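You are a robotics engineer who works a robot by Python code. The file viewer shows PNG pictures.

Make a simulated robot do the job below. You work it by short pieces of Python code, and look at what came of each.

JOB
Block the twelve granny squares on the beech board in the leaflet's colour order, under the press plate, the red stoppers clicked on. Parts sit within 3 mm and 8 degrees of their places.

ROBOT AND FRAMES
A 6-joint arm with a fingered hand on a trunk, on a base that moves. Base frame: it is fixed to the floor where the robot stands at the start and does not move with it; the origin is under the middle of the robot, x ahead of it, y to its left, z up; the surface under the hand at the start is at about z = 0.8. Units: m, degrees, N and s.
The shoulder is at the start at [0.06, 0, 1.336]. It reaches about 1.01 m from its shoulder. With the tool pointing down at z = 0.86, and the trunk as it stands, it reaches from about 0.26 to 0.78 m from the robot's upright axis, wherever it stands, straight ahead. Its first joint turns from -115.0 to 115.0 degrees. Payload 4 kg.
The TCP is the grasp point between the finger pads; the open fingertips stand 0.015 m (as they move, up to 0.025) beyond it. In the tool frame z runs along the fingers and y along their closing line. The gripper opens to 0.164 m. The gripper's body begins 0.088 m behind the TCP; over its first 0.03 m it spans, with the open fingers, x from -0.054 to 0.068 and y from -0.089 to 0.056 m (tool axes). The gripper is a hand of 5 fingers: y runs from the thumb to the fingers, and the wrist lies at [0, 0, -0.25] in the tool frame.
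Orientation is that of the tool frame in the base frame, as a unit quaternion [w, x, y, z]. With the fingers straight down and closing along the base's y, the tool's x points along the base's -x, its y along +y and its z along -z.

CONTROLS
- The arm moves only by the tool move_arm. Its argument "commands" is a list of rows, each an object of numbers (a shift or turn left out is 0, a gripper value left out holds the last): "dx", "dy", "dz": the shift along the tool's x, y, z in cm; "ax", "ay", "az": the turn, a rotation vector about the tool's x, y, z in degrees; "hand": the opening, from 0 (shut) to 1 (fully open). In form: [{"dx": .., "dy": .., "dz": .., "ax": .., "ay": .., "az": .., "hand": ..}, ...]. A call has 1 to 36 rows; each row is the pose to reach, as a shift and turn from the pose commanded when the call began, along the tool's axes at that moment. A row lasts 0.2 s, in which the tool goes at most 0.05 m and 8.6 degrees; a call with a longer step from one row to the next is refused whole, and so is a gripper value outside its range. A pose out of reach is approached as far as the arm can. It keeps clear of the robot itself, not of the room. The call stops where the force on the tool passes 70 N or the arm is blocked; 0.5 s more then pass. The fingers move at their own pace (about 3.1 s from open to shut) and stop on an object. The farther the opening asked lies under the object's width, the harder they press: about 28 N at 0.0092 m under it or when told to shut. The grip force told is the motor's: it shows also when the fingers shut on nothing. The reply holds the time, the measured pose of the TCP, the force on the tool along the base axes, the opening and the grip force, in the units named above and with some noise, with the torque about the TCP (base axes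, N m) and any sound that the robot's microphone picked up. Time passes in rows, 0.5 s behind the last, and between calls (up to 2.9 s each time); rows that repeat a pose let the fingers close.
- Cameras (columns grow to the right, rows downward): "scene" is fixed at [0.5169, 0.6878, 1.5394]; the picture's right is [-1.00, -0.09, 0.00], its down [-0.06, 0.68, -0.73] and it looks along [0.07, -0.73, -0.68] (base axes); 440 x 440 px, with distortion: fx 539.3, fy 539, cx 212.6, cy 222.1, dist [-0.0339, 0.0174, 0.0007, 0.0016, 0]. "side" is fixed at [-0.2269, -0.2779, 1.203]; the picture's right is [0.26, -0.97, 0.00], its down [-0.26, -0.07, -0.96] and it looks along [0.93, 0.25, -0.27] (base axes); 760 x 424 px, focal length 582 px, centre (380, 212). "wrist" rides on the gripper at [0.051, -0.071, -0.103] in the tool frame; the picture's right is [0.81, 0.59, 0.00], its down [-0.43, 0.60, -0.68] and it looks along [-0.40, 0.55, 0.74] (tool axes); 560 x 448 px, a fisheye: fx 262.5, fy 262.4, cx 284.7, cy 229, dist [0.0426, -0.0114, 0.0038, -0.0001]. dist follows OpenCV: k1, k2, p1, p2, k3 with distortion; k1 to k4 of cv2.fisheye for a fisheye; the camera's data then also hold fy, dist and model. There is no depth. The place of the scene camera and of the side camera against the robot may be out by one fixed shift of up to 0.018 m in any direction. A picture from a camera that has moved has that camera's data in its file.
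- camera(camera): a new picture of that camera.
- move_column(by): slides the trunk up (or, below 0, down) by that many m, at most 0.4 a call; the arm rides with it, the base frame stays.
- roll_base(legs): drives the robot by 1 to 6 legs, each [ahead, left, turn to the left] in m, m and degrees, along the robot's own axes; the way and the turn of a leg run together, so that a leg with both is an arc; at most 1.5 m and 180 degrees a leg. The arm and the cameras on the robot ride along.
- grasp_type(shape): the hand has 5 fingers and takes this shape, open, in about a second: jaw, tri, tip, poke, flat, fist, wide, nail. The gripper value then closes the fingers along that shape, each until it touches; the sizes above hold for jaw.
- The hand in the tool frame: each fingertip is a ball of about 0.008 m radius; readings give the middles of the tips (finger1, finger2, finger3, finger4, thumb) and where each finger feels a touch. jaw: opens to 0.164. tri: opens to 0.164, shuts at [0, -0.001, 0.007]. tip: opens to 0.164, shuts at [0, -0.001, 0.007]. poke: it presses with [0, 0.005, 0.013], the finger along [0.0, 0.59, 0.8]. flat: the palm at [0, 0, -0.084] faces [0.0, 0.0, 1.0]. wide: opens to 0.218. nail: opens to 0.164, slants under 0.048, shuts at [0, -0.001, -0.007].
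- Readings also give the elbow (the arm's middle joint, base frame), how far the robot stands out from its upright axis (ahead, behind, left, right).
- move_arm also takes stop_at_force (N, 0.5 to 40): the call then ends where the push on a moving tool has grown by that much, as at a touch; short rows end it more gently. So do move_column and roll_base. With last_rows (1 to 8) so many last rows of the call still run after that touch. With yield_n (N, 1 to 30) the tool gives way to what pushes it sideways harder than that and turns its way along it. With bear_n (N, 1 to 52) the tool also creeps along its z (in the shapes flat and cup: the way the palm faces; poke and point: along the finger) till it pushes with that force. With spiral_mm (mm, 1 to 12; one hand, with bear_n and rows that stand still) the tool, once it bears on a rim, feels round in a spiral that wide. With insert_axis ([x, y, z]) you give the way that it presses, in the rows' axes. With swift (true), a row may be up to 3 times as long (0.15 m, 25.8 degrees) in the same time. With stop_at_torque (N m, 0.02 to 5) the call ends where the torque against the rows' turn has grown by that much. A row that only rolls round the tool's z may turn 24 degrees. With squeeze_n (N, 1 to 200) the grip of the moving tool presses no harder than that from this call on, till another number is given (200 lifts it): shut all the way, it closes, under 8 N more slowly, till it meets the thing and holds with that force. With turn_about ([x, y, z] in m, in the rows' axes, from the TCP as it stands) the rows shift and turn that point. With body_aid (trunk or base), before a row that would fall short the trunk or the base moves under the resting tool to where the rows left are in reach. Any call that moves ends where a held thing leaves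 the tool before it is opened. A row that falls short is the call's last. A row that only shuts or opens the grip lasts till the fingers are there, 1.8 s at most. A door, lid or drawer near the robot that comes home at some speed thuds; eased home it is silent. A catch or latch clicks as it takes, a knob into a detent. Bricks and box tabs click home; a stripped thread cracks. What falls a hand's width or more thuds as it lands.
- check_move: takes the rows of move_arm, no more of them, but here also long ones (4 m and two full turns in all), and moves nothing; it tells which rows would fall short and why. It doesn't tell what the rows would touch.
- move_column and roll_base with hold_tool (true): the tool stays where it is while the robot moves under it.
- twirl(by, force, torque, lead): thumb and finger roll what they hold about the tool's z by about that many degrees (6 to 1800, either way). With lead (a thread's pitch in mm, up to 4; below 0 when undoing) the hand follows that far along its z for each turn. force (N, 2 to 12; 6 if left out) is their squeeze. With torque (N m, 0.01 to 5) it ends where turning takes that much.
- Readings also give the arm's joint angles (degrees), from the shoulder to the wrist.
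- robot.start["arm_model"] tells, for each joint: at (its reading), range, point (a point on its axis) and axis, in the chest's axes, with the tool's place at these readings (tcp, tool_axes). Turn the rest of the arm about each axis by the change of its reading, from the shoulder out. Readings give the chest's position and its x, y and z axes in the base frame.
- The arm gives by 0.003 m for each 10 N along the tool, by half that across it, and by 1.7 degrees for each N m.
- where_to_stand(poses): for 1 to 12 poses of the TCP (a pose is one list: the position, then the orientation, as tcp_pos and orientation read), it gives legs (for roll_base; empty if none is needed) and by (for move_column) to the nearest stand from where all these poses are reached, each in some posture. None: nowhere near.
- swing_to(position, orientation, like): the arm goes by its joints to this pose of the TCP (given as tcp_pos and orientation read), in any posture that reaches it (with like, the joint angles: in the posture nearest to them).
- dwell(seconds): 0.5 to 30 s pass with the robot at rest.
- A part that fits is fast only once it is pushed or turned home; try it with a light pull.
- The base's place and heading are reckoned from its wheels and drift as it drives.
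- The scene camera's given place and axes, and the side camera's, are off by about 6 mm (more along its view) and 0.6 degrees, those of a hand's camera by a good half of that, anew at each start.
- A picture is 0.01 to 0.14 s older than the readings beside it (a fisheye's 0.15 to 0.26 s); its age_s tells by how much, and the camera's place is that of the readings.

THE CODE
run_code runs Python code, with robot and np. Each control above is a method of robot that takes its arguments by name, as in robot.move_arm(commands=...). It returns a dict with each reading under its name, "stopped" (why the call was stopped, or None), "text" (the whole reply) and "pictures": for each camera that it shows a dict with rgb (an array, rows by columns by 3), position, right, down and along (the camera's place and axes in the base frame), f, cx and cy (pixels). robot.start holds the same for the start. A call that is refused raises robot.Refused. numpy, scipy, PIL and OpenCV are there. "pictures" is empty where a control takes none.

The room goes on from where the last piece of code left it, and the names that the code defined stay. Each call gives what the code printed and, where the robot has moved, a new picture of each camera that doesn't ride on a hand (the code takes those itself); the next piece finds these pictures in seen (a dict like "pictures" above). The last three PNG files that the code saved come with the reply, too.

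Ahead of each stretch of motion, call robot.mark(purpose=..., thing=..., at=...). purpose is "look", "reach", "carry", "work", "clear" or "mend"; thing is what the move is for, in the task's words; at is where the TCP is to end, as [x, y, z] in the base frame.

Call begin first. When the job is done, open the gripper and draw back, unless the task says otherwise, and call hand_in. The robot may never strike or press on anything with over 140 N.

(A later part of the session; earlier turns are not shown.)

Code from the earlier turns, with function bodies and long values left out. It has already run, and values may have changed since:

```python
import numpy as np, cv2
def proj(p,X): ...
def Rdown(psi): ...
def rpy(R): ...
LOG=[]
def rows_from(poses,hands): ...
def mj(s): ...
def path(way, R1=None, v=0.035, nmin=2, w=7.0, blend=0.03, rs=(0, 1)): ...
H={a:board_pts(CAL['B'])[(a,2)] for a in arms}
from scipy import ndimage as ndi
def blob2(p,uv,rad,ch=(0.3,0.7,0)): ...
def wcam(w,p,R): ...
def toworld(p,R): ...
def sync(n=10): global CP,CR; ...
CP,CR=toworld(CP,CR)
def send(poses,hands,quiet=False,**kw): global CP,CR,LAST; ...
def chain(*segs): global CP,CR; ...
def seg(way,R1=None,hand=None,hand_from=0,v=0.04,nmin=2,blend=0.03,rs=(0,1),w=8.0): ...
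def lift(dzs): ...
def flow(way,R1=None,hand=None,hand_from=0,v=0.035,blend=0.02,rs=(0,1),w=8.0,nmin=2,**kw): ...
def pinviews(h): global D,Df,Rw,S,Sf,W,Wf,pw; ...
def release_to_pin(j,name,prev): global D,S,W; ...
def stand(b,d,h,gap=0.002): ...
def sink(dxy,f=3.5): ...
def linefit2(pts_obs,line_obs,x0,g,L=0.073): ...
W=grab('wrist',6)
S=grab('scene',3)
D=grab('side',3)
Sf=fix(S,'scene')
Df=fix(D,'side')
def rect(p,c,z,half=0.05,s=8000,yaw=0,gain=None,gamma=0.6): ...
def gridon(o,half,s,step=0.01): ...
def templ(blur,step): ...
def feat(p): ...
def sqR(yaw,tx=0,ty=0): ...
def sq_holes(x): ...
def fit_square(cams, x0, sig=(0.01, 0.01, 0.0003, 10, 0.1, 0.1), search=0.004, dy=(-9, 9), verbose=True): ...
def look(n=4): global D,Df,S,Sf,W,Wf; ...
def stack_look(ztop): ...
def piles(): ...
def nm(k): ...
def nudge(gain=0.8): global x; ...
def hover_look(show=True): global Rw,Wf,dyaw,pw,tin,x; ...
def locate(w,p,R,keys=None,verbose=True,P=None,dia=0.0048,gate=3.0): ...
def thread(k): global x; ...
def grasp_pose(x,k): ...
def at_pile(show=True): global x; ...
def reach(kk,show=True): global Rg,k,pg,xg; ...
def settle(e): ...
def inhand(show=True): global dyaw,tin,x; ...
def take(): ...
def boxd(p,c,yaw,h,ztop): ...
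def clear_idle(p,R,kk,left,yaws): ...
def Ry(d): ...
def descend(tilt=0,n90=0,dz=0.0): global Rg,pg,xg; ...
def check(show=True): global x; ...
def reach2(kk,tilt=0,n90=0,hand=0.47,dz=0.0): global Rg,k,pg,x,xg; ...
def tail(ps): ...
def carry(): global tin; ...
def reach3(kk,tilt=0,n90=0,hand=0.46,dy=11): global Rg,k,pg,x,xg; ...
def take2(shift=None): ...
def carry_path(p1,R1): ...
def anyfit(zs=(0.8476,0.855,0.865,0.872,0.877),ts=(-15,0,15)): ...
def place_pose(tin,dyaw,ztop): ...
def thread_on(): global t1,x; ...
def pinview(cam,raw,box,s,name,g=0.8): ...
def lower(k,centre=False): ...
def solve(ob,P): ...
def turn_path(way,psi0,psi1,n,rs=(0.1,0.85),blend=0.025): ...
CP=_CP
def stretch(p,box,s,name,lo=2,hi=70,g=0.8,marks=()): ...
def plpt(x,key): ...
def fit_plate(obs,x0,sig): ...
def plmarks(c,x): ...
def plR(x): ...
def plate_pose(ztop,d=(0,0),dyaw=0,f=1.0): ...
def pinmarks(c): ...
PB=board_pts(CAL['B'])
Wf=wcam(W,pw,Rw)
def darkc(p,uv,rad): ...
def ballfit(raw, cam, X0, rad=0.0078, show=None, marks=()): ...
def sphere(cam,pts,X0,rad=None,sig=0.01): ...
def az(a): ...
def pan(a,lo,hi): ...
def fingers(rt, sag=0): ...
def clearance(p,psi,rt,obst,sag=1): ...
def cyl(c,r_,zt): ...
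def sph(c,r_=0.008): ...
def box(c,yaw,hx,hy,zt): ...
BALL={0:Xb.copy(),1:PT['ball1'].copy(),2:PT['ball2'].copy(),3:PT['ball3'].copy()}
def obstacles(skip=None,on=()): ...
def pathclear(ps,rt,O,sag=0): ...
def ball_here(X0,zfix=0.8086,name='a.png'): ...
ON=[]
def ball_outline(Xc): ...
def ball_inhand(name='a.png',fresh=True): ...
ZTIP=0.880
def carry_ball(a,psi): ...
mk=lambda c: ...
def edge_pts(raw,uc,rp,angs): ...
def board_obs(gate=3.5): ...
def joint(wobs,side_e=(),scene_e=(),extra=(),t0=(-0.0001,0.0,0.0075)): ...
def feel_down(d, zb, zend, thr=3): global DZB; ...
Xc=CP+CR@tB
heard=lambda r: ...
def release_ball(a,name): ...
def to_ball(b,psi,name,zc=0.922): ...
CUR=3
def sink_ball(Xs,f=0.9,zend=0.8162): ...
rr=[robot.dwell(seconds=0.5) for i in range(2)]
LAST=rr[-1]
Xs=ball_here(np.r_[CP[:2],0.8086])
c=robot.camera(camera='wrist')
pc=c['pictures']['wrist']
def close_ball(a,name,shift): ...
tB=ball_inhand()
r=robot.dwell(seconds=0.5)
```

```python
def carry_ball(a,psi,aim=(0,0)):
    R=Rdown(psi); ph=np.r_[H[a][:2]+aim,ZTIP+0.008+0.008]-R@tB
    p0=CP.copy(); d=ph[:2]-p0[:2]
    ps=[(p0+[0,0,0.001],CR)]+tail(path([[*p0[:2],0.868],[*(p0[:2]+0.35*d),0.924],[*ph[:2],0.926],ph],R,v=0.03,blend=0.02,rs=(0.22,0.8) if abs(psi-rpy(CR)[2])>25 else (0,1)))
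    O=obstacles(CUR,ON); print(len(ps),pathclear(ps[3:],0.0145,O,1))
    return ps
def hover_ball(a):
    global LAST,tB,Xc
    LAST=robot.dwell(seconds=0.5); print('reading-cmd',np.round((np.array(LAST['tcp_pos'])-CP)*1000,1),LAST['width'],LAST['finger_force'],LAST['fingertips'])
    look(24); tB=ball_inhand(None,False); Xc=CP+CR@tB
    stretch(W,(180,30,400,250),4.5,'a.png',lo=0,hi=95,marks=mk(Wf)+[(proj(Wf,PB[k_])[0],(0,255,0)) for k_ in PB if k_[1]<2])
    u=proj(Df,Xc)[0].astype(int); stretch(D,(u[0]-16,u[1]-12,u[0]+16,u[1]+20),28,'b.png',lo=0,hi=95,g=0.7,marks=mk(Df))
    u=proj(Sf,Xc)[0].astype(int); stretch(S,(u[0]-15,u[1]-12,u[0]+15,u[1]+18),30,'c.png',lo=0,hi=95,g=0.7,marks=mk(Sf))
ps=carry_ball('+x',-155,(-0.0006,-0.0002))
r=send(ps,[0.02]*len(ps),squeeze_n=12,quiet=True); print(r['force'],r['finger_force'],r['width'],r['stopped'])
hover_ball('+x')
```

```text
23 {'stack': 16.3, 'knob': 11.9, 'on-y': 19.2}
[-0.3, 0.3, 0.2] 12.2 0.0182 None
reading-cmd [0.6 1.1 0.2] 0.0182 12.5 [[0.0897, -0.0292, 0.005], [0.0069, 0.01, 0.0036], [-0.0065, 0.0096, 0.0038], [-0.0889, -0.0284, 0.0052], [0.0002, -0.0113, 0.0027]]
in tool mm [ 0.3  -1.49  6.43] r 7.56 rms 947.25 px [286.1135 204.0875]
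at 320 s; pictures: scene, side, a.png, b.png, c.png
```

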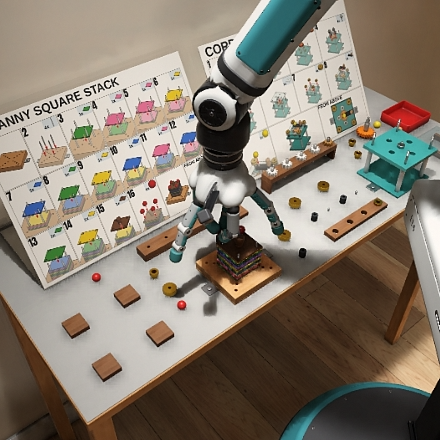

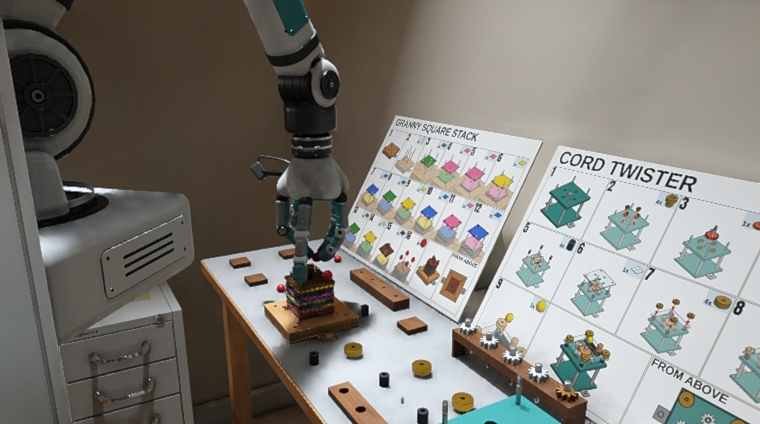

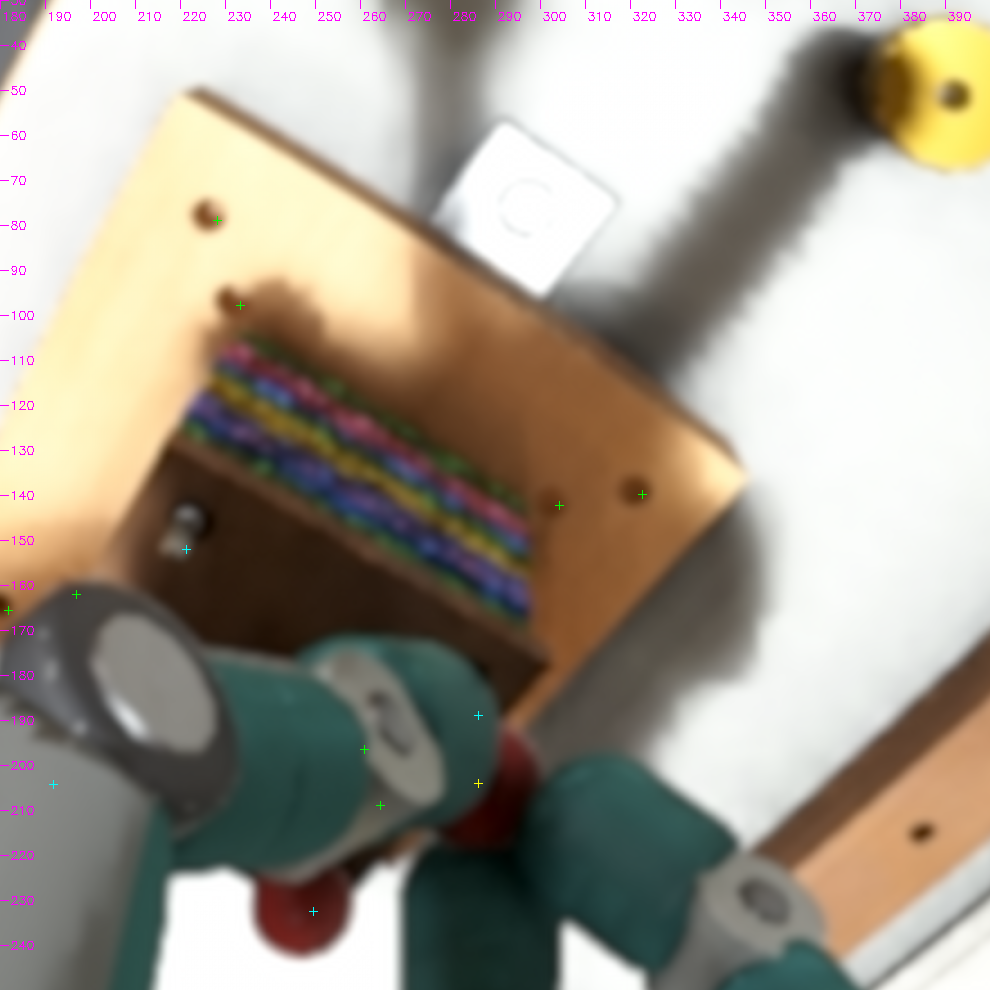

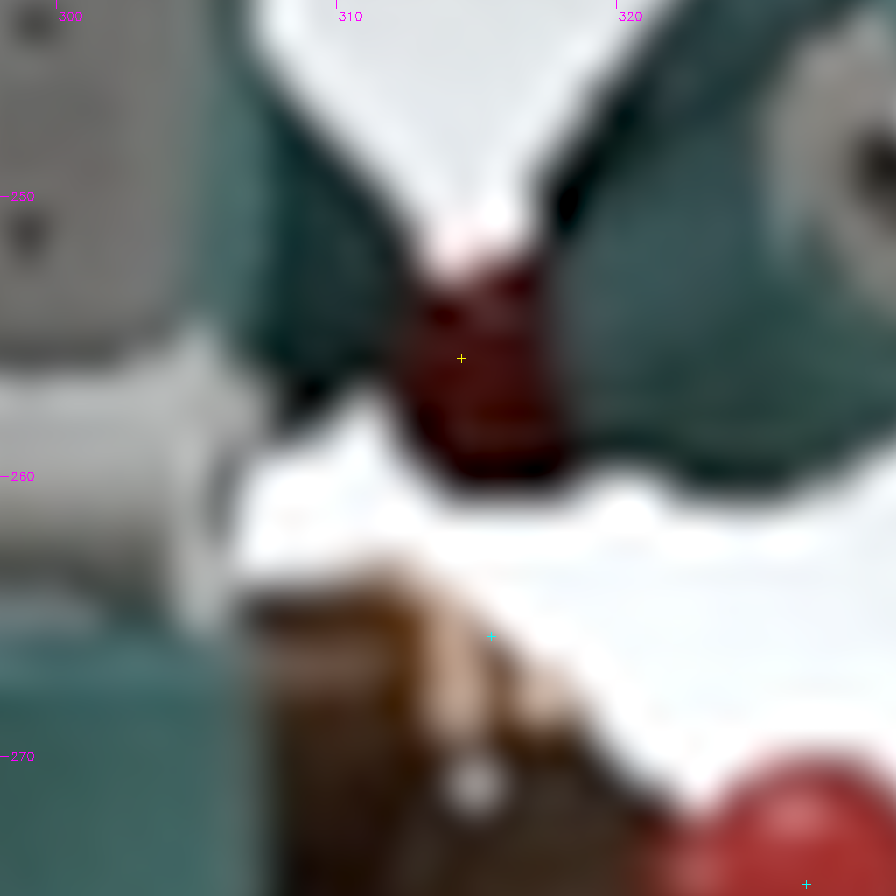

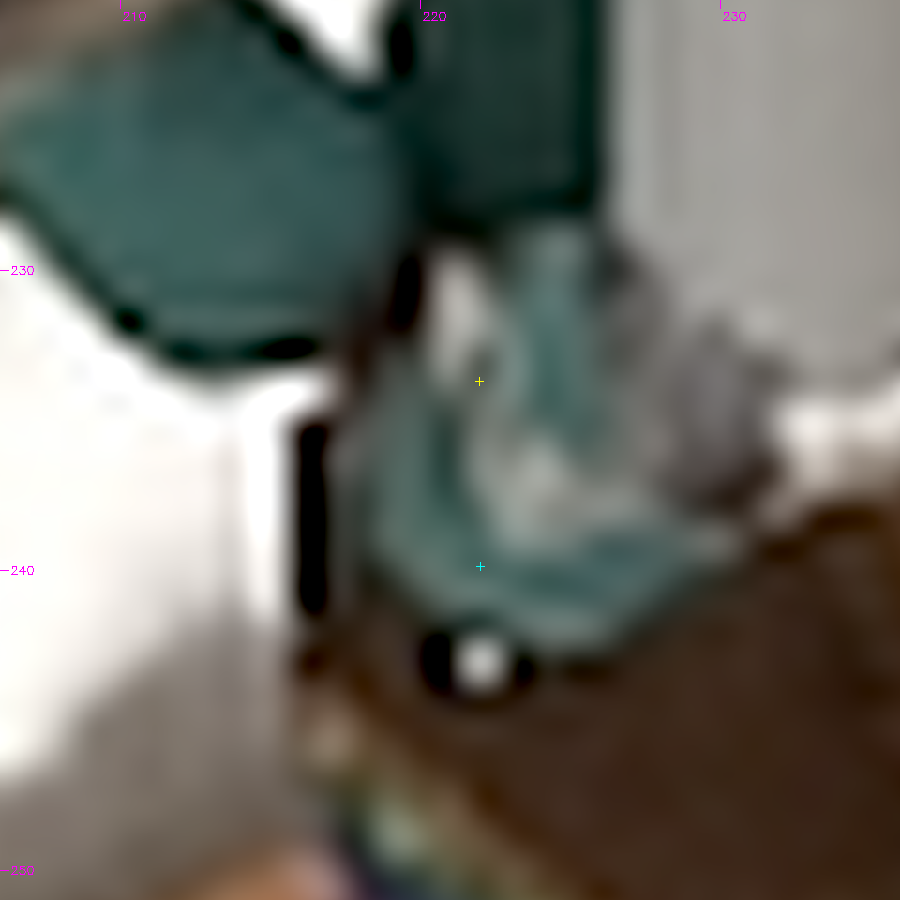

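```python
ARCS=list(range(-58,-2,4))+list(range(58,118,4))
def ball_outline(Xc):
    im=W['rgb'].astype(float); u0=proj(wcam(W,CP,CR),Xc)[0]; ch=im[...,0]-im[...,1]; pts=[]
    for an in ARCS:
        e_=np.array([np.cos(np.radians(an)),np.sin(np.radians(an))]); t=np.arange(9,21,0.1); U=u0+t[:,None]*e_
        v=ndi.map_coordinates(ch,[U[:,1],U[:,0]],order=3); g=ndi.gaussian_filter1d(v,6,order=1); g[:30]=0; g[-20:]=0
        pts.append(U[np.argmin(g)])
    return pts
tB=ball_inhand('a.png',False)
wobs=board_obs(4); print([np.round(o_[1],1).tolist() for o_ in wobs])
wobs=[(PB[('+y',0)],(226.2,77.7),0.4),(PB[('+y',1)],(231,96.8),0.8),(PB[('+x',0)],(321,139.2),0.4),(PB[('+x',1)],(302.6,142),0.6),(H['+y']+[0.0002,-0.0002,0.06],(218.7,150.7),0.7),(H['-y']+[0,0,0.0606],(247,231.4),0.7)]
se=edge_pts(D,(316.2,256.2),4.9,list(range(75,165,12))+[-100,-88,-76]); print(np.round(se,1).tolist())
X,p_,R_=joint(wobs,t0=(0,0,0.007)); print('wrist only: off pin mm',(X-H['+x'])[:2]*1000)
X,p_,R_=joint(wobs,se,t0=(0,0,0.007)); print('all: off pin mm',(X-H['+x'])[:2]*1000)
stretch(D,(300,243,332,275),28,'b.png',lo=0,hi=100,g=1,marks=[(u,(0,255,255)) for u in se]+[(proj(Df,X)[0],(255,255,0))]+[(proj(Df,H['+x']+[0,0,z])[0],(255,0,0)) for z in (0.0604,0.0534)])
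```

```text
in tool mm [-0.31 -0.22  7.98] r 7.51 rms 113.88 px [286.5673 204.4076]
[[321.2, 139.0], [302.3, 142.2], [225.7, 78.1], [230.9, 96.9], [179.6, 164.3]]
[[317.5, 261.2], [316.5, 261.2], [315.4, 261.2], [314.3, 261.2], [313.4, 260.6], [312.6, 259.8], [312.0, 259.0], [311.7, 257.9], [315.5, 252.2], [316.4, 251.9], [317.2, 252.2]]
hand off mm [ 1.32 -1.05 -0.33] rot [0.02 0.03 0.26] ball in tool [-0.26 -0.42  7.81] res [[0.1, 0.3], [0.4, -0.0], [-0.1, -0.4], [-0.3, -0.7], [0.5, 0.1], [-0.2, 0.9]]
ball [0.5635 0.0295 0.8944] side px [316.1661 256.6943] scene px [221.3078 233.452 ]
wrist only: off pin mm [ 1.4191 -1.0599]
hand off mm [ 1.44 -1.13 -0.12] rot [0.08 0.08 0.22] ball in tool [-0.2  -0.12  7.85] res [[0.0, 0.3], [0.4, -0.1], [-0.3, -0.6], [-0.4, -0.9], [0.3, -0.2], [-0.3, 0.5]]
ball [0.5638 0.0292 0.8945] side px [316.4175 256.5398] scene px [221.1518 233.2437]
all: off pin mm [ 1.712 -1.367]
at 320 s; pictures: a.png, b.png
```

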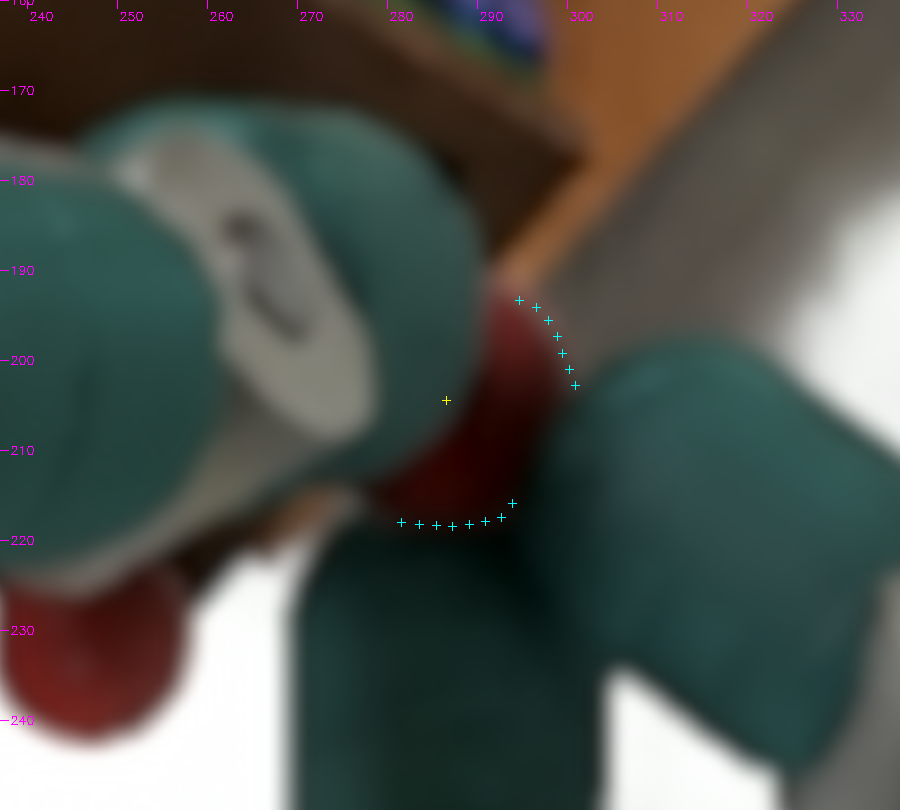

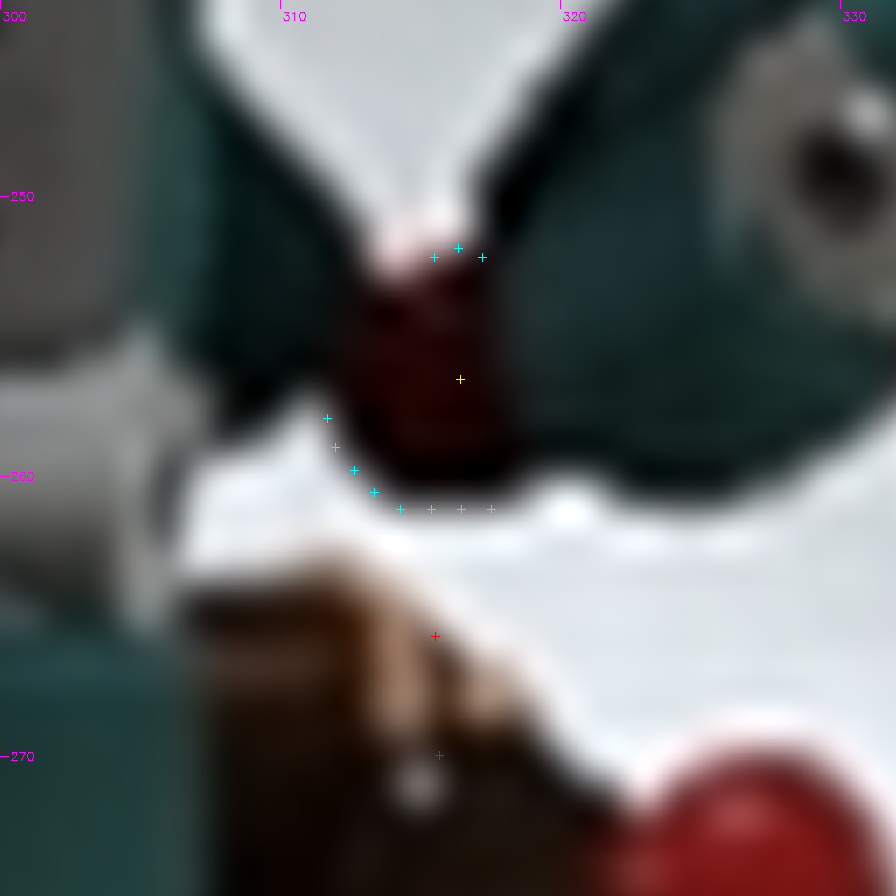

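```python
def feel_down(d,zb,zend,thr=4):
    global DZB
    DZB=zb-CP[2]
    p=CP+[d[0],d[1],0]; zs=[0.5*(zb+0.8905),0.8905,0.8893]+list(np.arange(0.888,zend-1e-6,-0.0013))
    ps=[(np.r_[p[:2],z-DZB],CR) for z in zs]
    r=send(ps,[None]*len(ps),quiet=True,stop_at_force=thr)
    print(r['stopped'],r['force'],r['finger_force'],r['width'],heard(r)); print('ball z by cmd %.4f'%(CP[2]+DZB),'reading-cmd',np.round((np.array(r['tcp_pos'])-CP)*1000,1)); return r
def seat_look(a):
    global Xc
    look(16); Xc=H[a]+[0,0,0.0606]
    stretch(W,(235,150,335,250),9,'a.png',lo=0,hi=95,g=0.7)
    u=proj(Df,Xc)[0].astype(int); stretch(D,(u[0]-18,u[1]-18,u[0]+18,u[1]+14),26,'b.png',lo=0,hi=95,g=0.7,marks=[(proj(Df,Xc)[0],(255,255,0))])
    u=proj(Sf,Xc)[0].astype(int); stretch(S,(u[0]-16,u[1]-16,u[0]+16,u[1]+14),28,'c.png',lo=0,hi=95,g=0.7,marks=[(proj(Sf,Xc)[0],(255,255,0))])
r=feel_down((-0.0013,0.001),0.8945,0.8785,thr=5); seat_look('+x')
```

```text
stopped in row 11: the force on the tool changed by as much as was asked; the commanded pose now lies on the row's line, as far along as the tool got [0.4, -0.2, 2.4] 5.2 0.0143 ['heard: snap']
ball z by cmd 0.8820 reading-cmd [0.4 0.4 0.6]
at 323 s; pictures: scene, side, a.png, b.png, c.png
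```

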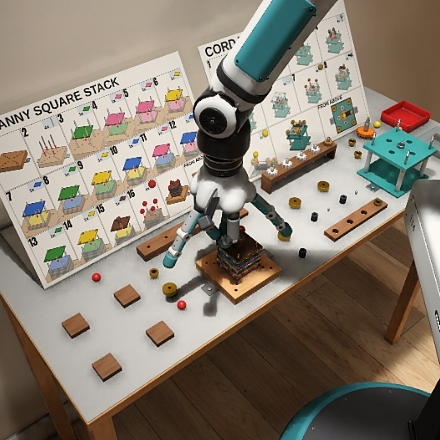

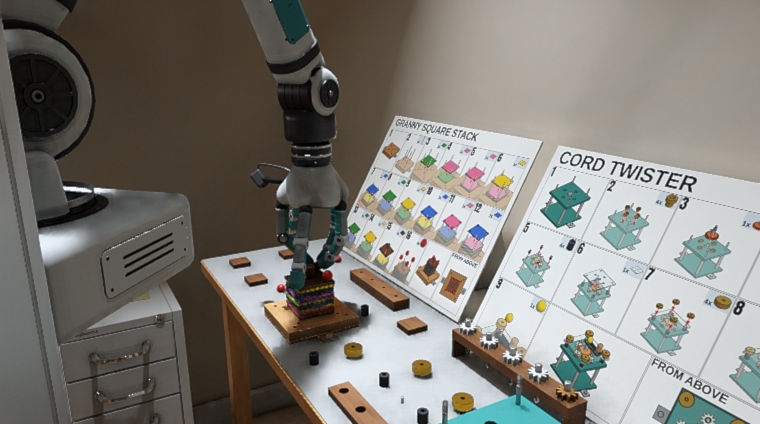

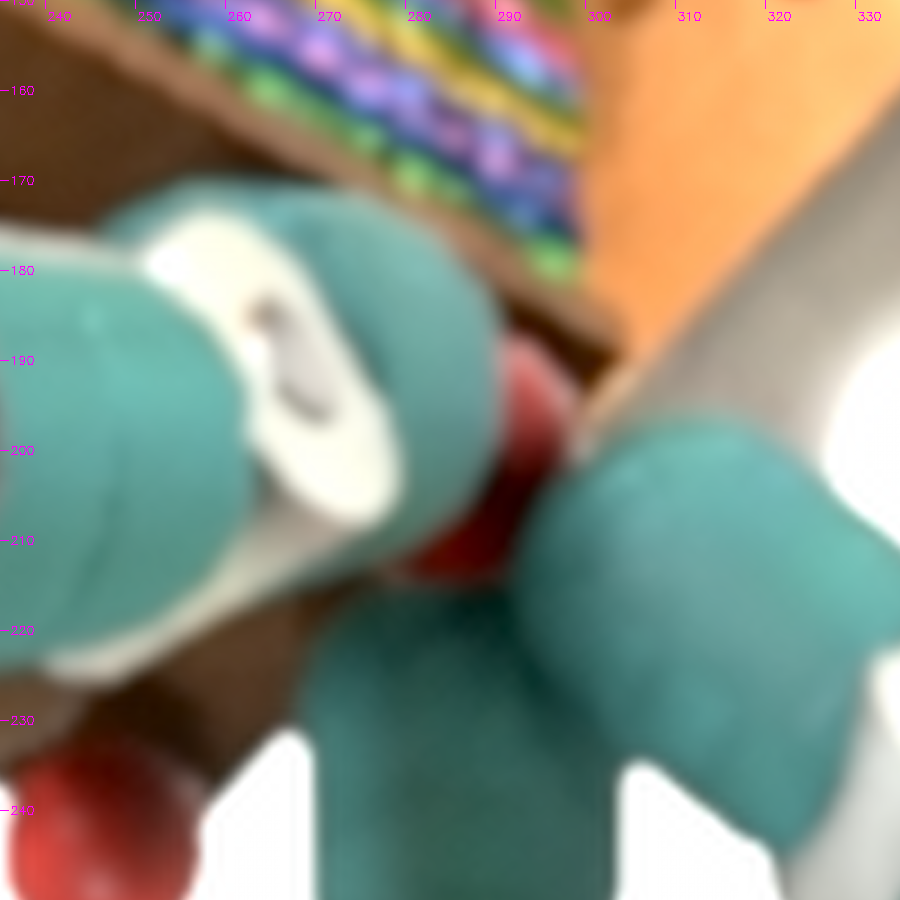

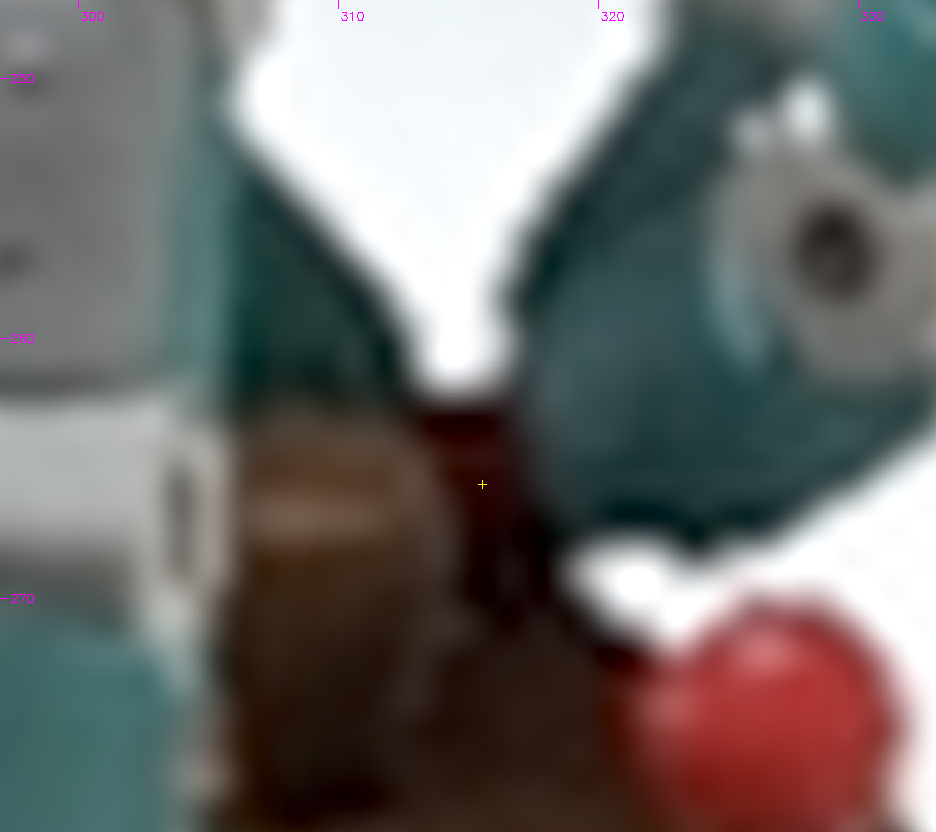

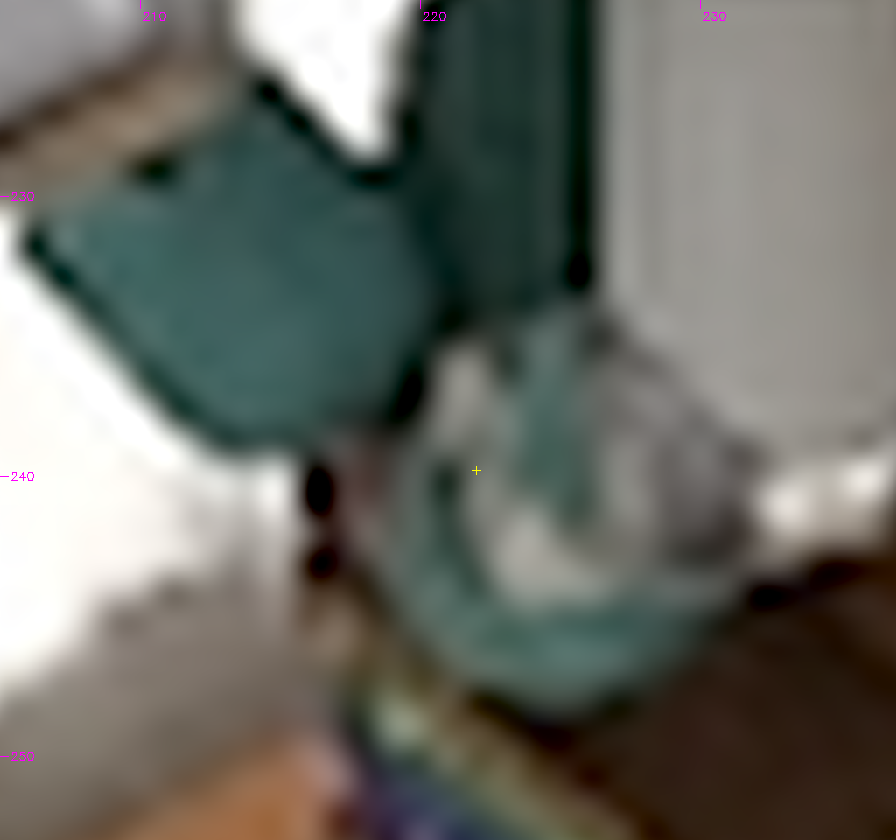

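```python
release_ball('+x','second red stopper')
for psi in (-100,-92,-84,-76):
    O=obstacles(None,ON); O.pop('stack'); c=clearance(H['+y']+[0,0,0.0685],psi,0.0185,O); print(psi,{k_:round(float(v)*1000,1) for k_,v in c.items() if v<0.012})
CUR=2; ps=to_ball(2,-139,'third red stopper')
r=send(ps,[0.128]*6+[0.2]*(len(ps)-6),quiet=True); print(r['force'],r['stopped'])
Xs=ball_here(BALL[2])
pinview(Df,D,(275,250,345,322),13,'b.png'); pinview(Sf,S,(208,212,270,275),15,'c.png')
```

```text
open [0.2, -0.5, 0.0] 0.1 []
-100 {'knob': 5.4, 'on+x': 1.6}
-92 {'knob': 8.3, 'on+x': 2.2}
-84 {'knob': 10.8, 'on+x': 4.1}
-76 {'on+x': 6.7}
18 {'leaf': 18.0}
[-0.2, 0.0, -0.6] None
ball [0.7831 0.073  0.8086 0.0076] 57 rms mm 85.60 in tool mm [-0.8 -1.8 32.4] reading-cmd [0.2 0.7 0.6]
at 328 s; pictures: scene, side, a.png, b.png, c.png
```

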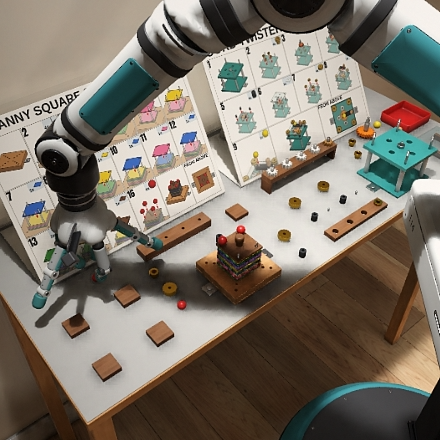

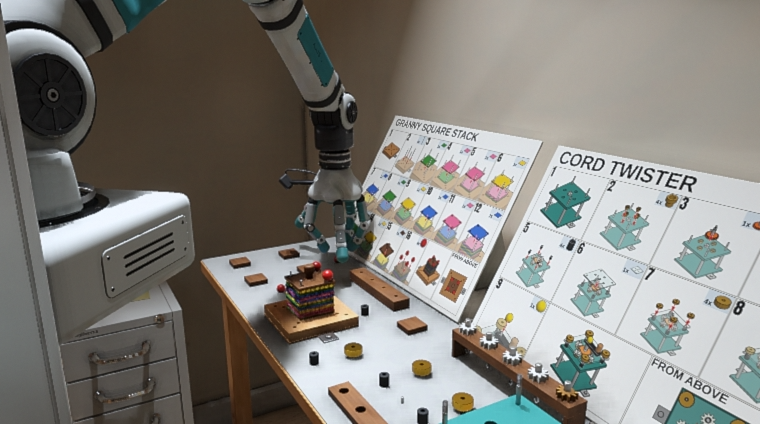

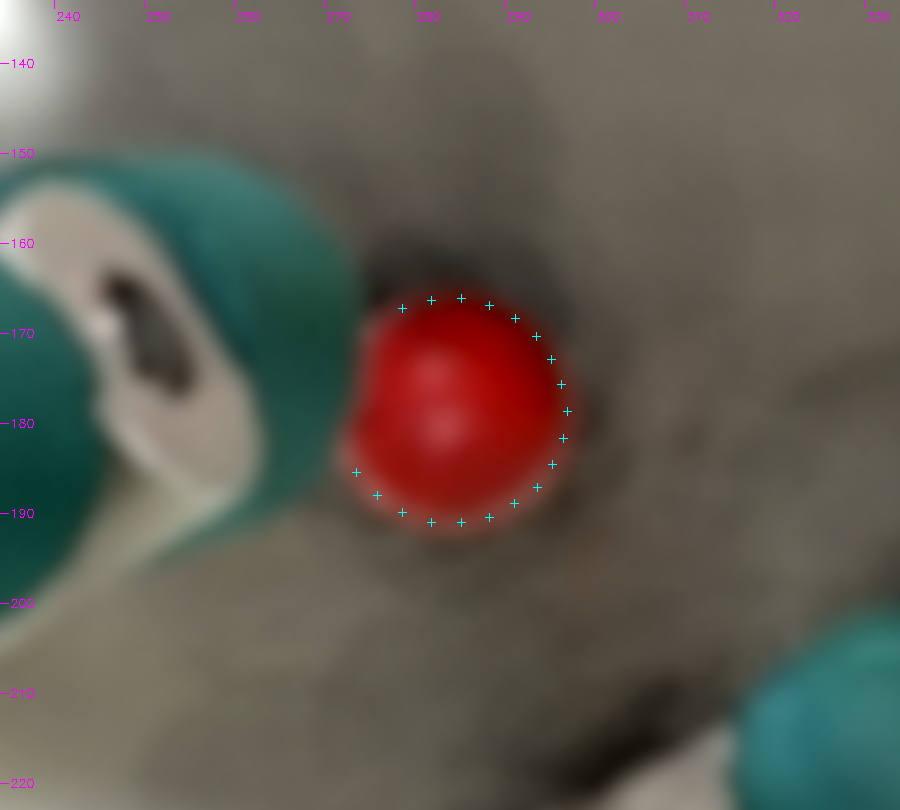

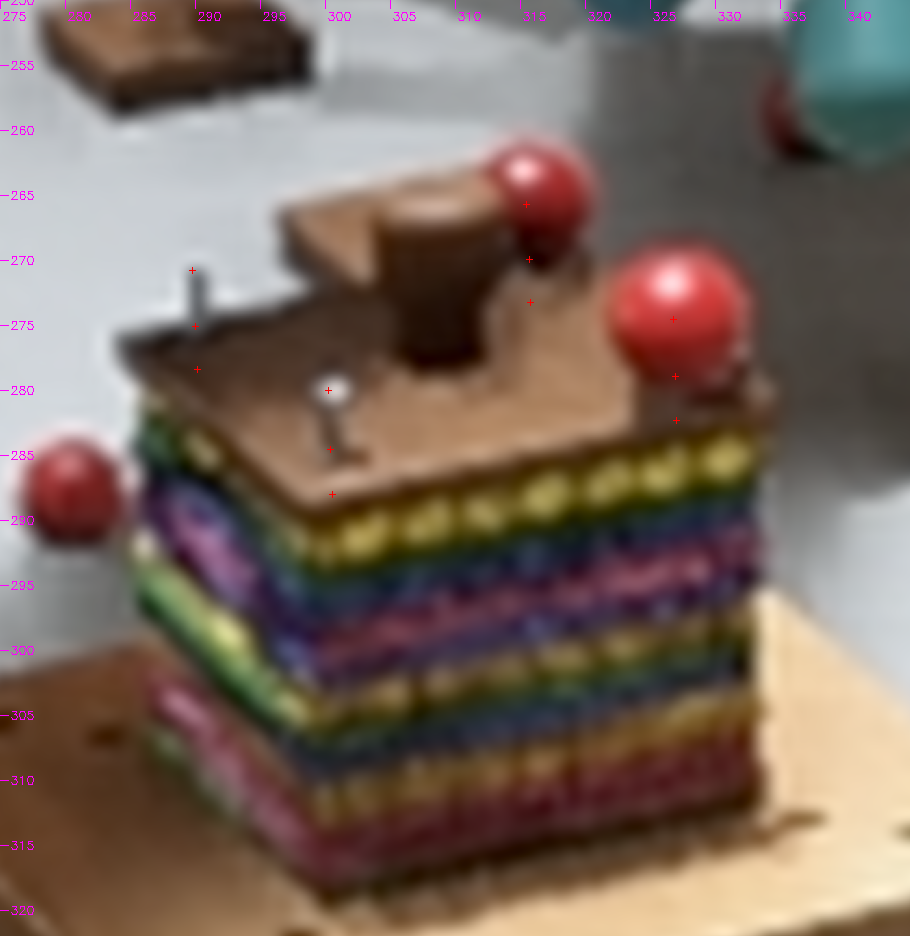

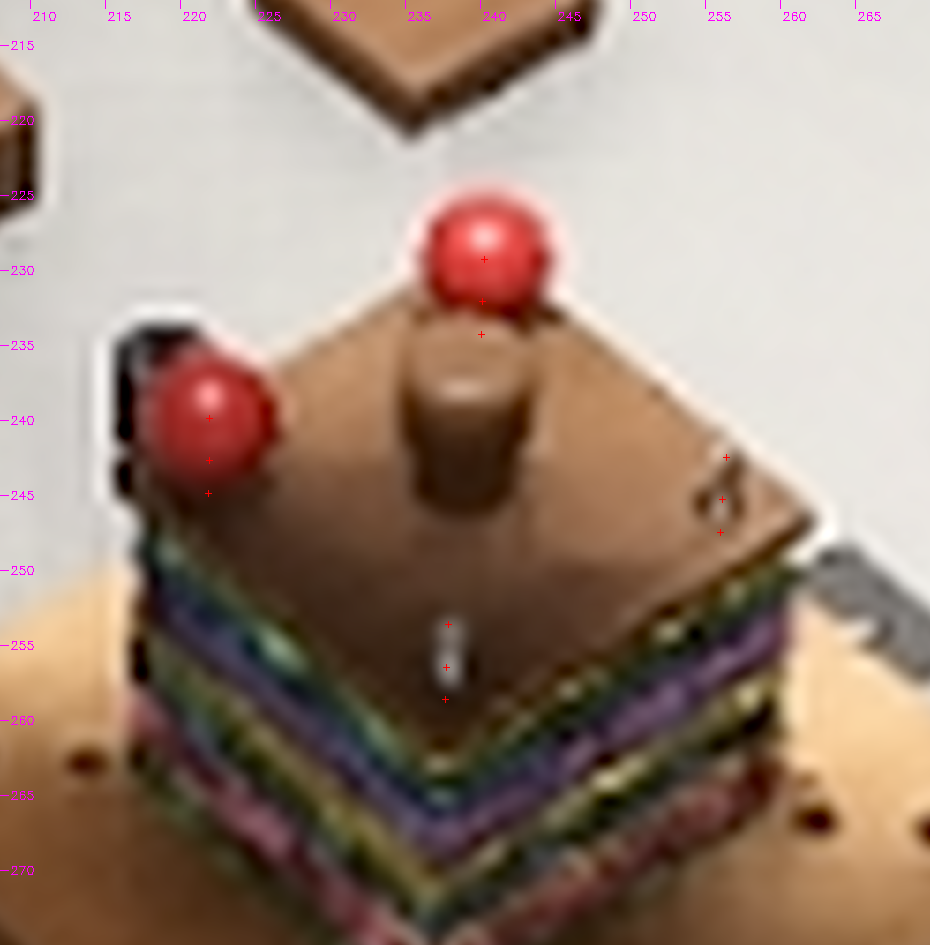

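```python
print(CP,rpy(CR) if 'rpy' in globals() else None,Xs,CUR,BALL,ON)
```

```text
[0.7849 0.0722 0.841 ] [   0.    0. -139.] [0.7831 0.073  0.8086] 2 {0: array([0.6232, 0.1205, 0.8087]), 2: array([0.7849, 0.0722, 0.8084])} ['-y', '+x']
at 328 s; pictures: none, as the robot has not moved
```

```python
robot.mark(purpose='reach',thing='third red stopper',at=[float(Xs[0]),float(Xs[1]),0.816])
Xs=sink_ball(Xs)
print(CP)
```

```text
[0.4, 0.3, 0.6] None None
ball [0.7833 0.074  0.8086 0.0078] 68 rms mm 151.42 in tool mm [ 0.6 -0.7  7.6] reading-cmd [-0.   1.3  0.4]
[0.7833 0.073  0.8162]
at 329 s; pictures: scene, side, a.png
```

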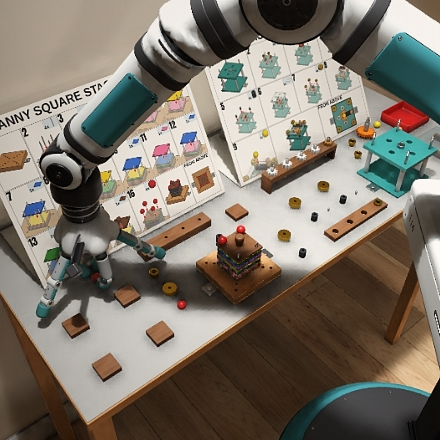

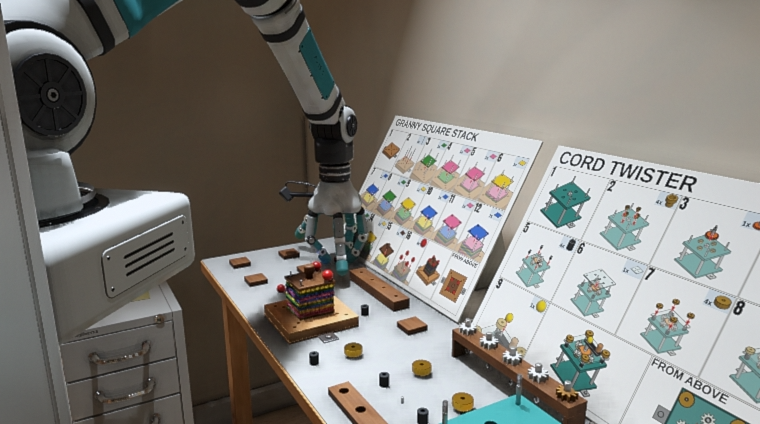

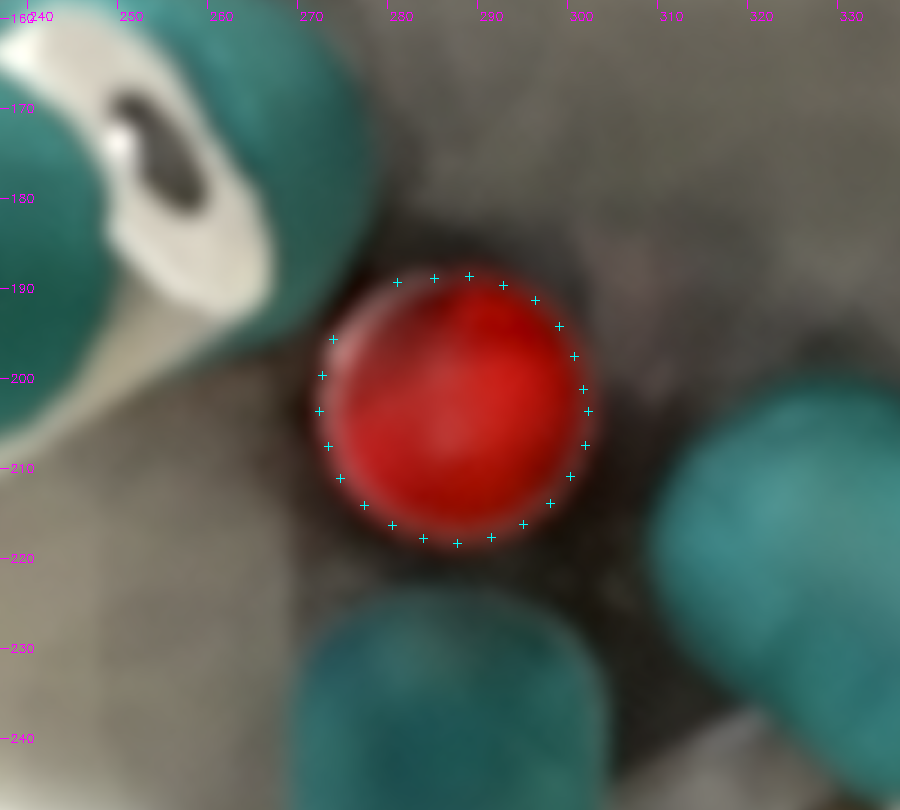

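```python
Xs=ball_here(np.r_[CP[:2],0.8086]); print(proj(Wf,Xs)[0]); print(LAST['fingertips'],LAST['tcp_pos'])
```

```text
ball [0.7833 0.074  0.8086 0.0078] 67 rms mm 144.01 in tool mm [ 0.6 -0.7  7.6] reading-cmd [-0.   1.3  0.4]
[287.448  203.3958]
[[0.1129, -0.036, -0.0108], [0.0116, 0.0175, 0.0059], [-0.0125, 0.0177, 0.0076], [-0.1118, -0.0367, -0.0102], [-0.0003, -0.0212, 0.0058]] [0.7833, 0.0743, 0.8166]
at 329 s; pictures: a.png
```

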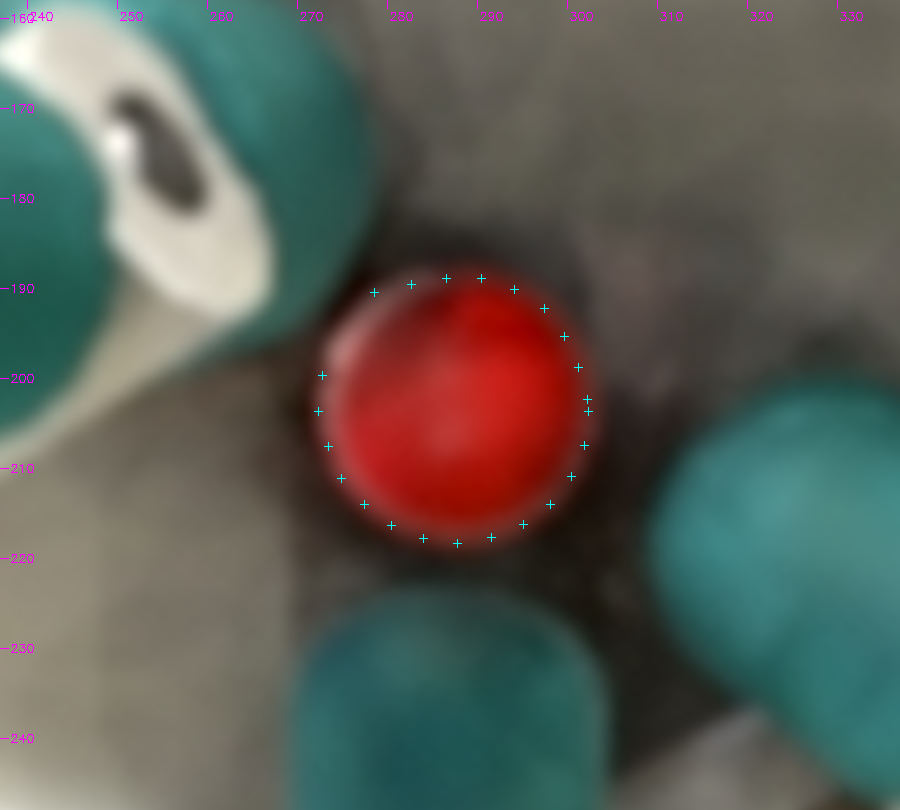

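```python
r=close_ball('+y','third red stopper',[0.0008,-0.0002,0.0003]); print(r['fingertips'],CP)
tB=ball_inhand()
```

```text
[0.6, -0.6, 1.1] 5.1 0.0134 [None, [0.0043, 0.0063, 0.0083], [-0.0054, 0.0065, 0.0078], None, [0.0, -0.0082, 0.0088]] [-0.2  1.2  0.5]
[[0.0987, -0.032, 0.0002], [0.0085, 0.0113, 0.0057], [-0.0074, 0.0112, 0.0059], [-0.1002, -0.032, 0.0003], [0.0003, -0.013, 0.0065]] [0.7838 0.0737 0.8159]
in tool mm [-0.92 -0.69  7.93] r 7.84 rms 94.22 px [285.1291 204.4159]
at 331 s; pictures: scene, side, a.png
```

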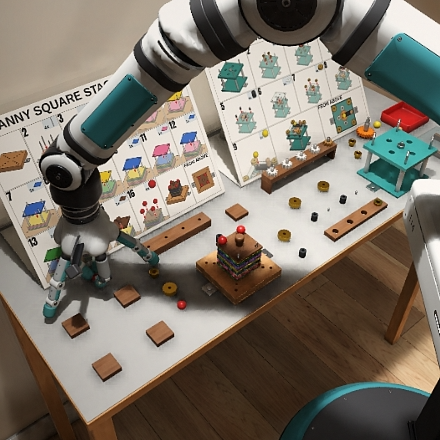

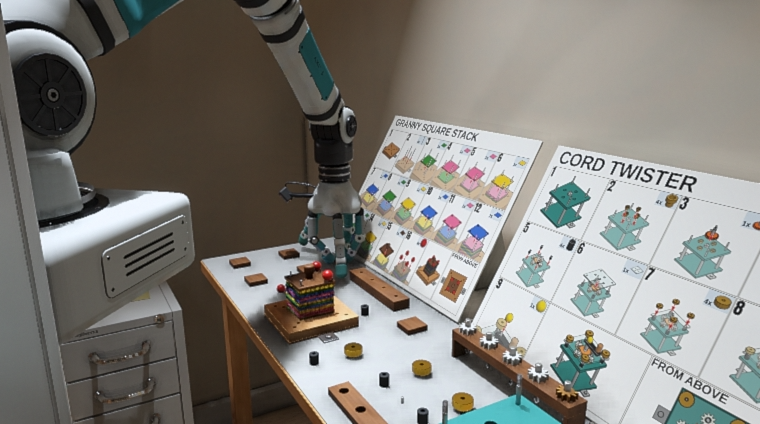

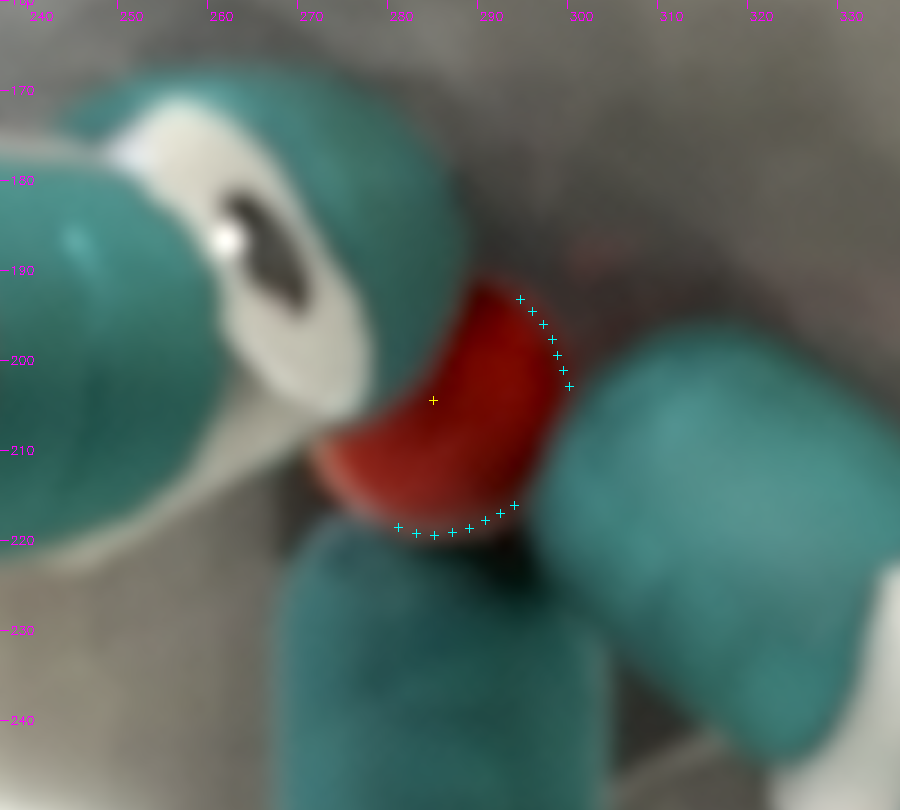

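```python
for i in (-17,-16,-7,-6,-5,-1):
    print(i,LOG[i][1]); print('\n'.join(l for l in LOG[i][2].split('\n') if any(k in l for k in ('touch','fingertips','width','finger_force','force')))); 
```

```text
-17 {'squeeze_n': 7}
force: [0.6, -0.7, 0.9]
mean force: [0.16, -0.1, 0.7]
width: 0.0131
finger_force: 6.9
fingertips: [[0.0992, -0.032, 0.0], [0.0078, 0.0109, 0.007], [-0.0081, 0.0106, 0.0059], [-0.1012, -0.0328, 0.0], [-0.0002, -0.0134, 0.0061]]
touch: [-, [0.0059, 0.0063, 0.0075], [-0.0039, 0.0071, 0.0083], -, [0.0, -0.007, 0.0064]]
-16 {'squeeze_n': 16}
force: [0.9, -0.8, 0.4]
width: 0.0124
finger_force: 15.7
fingertips: [[0.0899, -0.0301, 0.0055], [0.0072, 0.0101, 0.0061], [-0.0064, 0.011, 0.0058], [-0.0999, -0.0317, 0.0002], [-0.0004, -0.0123, 0.0047]]
touch: [-, [0.0037, 0.0065, 0.0083], [-0.0036, 0.0073, 0.007], -, [-0.0009, -0.0076, 0.0068]]
-7 {'squeeze_n': 7}
force: [-0.1, 1.0, 0.5]
mean force: [0.04, -0.07, 0.25]
width: 0.0225
finger_force: 7.0
fingertips: [[0.0999, -0.0316, 0.0003], [0.0085, 0.0101, 0.004], [-0.0087, 0.0113, 0.0038], [-0.0919, -0.0303, 0.0037], [0.0002, -0.0135, 0.0032]]
touch: [-, [0.0032, 0.0064, 0.0061], [-0.0051, 0.0065, 0.0067], -, [-0.0007, -0.0067, 0.0052]]
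-6 {'squeeze_n': 12}
force: [-0.3, 0.3, 0.2]
width: 0.0182
finger_force: 12.2
fingertips: [[0.0897, -0.0292, 0.005], [0.0069, 0.01, 0.0036], [-0.0065, 0.0096, 0.0038], [-0.0889, -0.0284, 0.0052], [0.0002, -0.0113, 0.0027]]
touch: [-, [0.0031, 0.005, 0.0061], [-0.004, 0.006, 0.0064], -, [0.0013, -0.0062, 0.0062]]
-5 {'stop_at_force': 5}
force: [0.4, -0.2, 2.4]
width: 0.0143
finger_force: 5.2
fingertips: [[0.1031, -0.0326, -0.002], [0.0068, 0.0091, 0.0053], [-0.0064, 0.0095, 0.0046], [-0.103, -0.0344, -0.0037], [0.0003, -0.0106, 0.004]]
touch: [-, [0.0023, 0.0066, 0.0071], [-0.0022, 0.0069, 0.0075], -, [0.0002, -0.0061, 0.0076]]
stopped in row 11: the force on the tool changed by as much as was asked; the commanded pose now lies on the row's line, as far along as the tool got
-1 {'squeeze_n': 7}
force: [0.6, -0.6, 1.1]
mean force: [0.01, 0.04, 0.3]
width: 0.0134
finger_force: 5.1
fingertips: [[0.0987, -0.032, 0.0002], [0.0085, 0.0113, 0.0057], [-0.0074, 0.0112, 0.0059], [-0.1002, -0.032, 0.0003], [0.0003, -0.013, 0.0065]]
touch: [-, [0.0043, 0.0063, 0.0083], [-0.0054, 0.0065, 0.0078], -, [0.0, -0.0082, 0.0088]]
at 331 s; pictures: none, as the robot has not moved
```

```python
ps=carry_ball('+y',-77,np.array([-0.0009,-0.0003]))
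print([ (np.round(p,3).tolist(),round(rpy(R)[2])) for p,R in ps])
chk=robot.check_move(commands=rows_from(ps,[0.02]*len(ps))); print(chk['text'])
```

```text
38 {'rack': 10.5, 'bush': 6.4, 'stack': 17.7, 'knob': 13.4, 'leaf': 16.1, 'on+x': 18.2}
[([0.784, 0.074, 0.817], -139), ([0.784, 0.074, 0.817], -139), ([0.784, 0.074, 0.819], -139), ([0.784, 0.074, 0.823], -139), ([0.784, 0.074, 0.828], -139), ([0.784, 0.074, 0.834], -139), ([0.784, 0.074, 0.842], -139), ([0.784, 0.074, 0.85], -139), ([0.782, 0.074, 0.86], -139), ([0.778, 0.073, 0.869], -139), ([0.77, 0.073, 0.877], -139), ([0.76, 0.073, 0.883], -139), ([0.749, 0.072, 0.89], -138), ([0.738, 0.071, 0.897], -135), ([0.727, 0.071, 0.904], -131), ([0.715, 0.07, 0.912], -126), ([0.703, 0.07, 0.918], -120), ([0.69, 0.069, 0.923], -113), ([0.676, 0.068, 0.924], -106), ([0.662, 0.068, 0.924], -99), ([0.648, 0.067, 0.925], -93), ([0.634, 0.066, 0.925], -88), ([0.621, 0.066, 0.925], -83), ([0.608, 0.065, 0.925], -80), ([0.595, 0.065, 0.925], -78), ([0.583, 0.064, 0.925], -77), ([0.572, 0.063, 0.926], -77), ([0.562, 0.063, 0.926], -77), ([0.552, 0.063, 0.926], -77), ([0.544, 0.062, 0.925], -77), ([0.538, 0.062, 0.921], -77), ([0.534, 0.062, 0.916], -77), ([0.533, 0.062, 0.911], -77), ([0.533, 0.062, 0.907], -77), ([0.532, 0.062, 0.905], -77), ([0.532, 0.062, 0.904], -77), ([0.532, 0.062, 0.904], -77), ([0.532, 0.062, 0.904], -77)]
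Traceback (most recent call last):
  File "code166", line 3, in <module>
    chk=robot.check_move(commands=rows_from(ps,[0.02]*len(ps))); print(chk['text'])
Refused: the rows must be a list of 1 to 36 entries
at 331 s; pictures: none, as the robot has not moved
```

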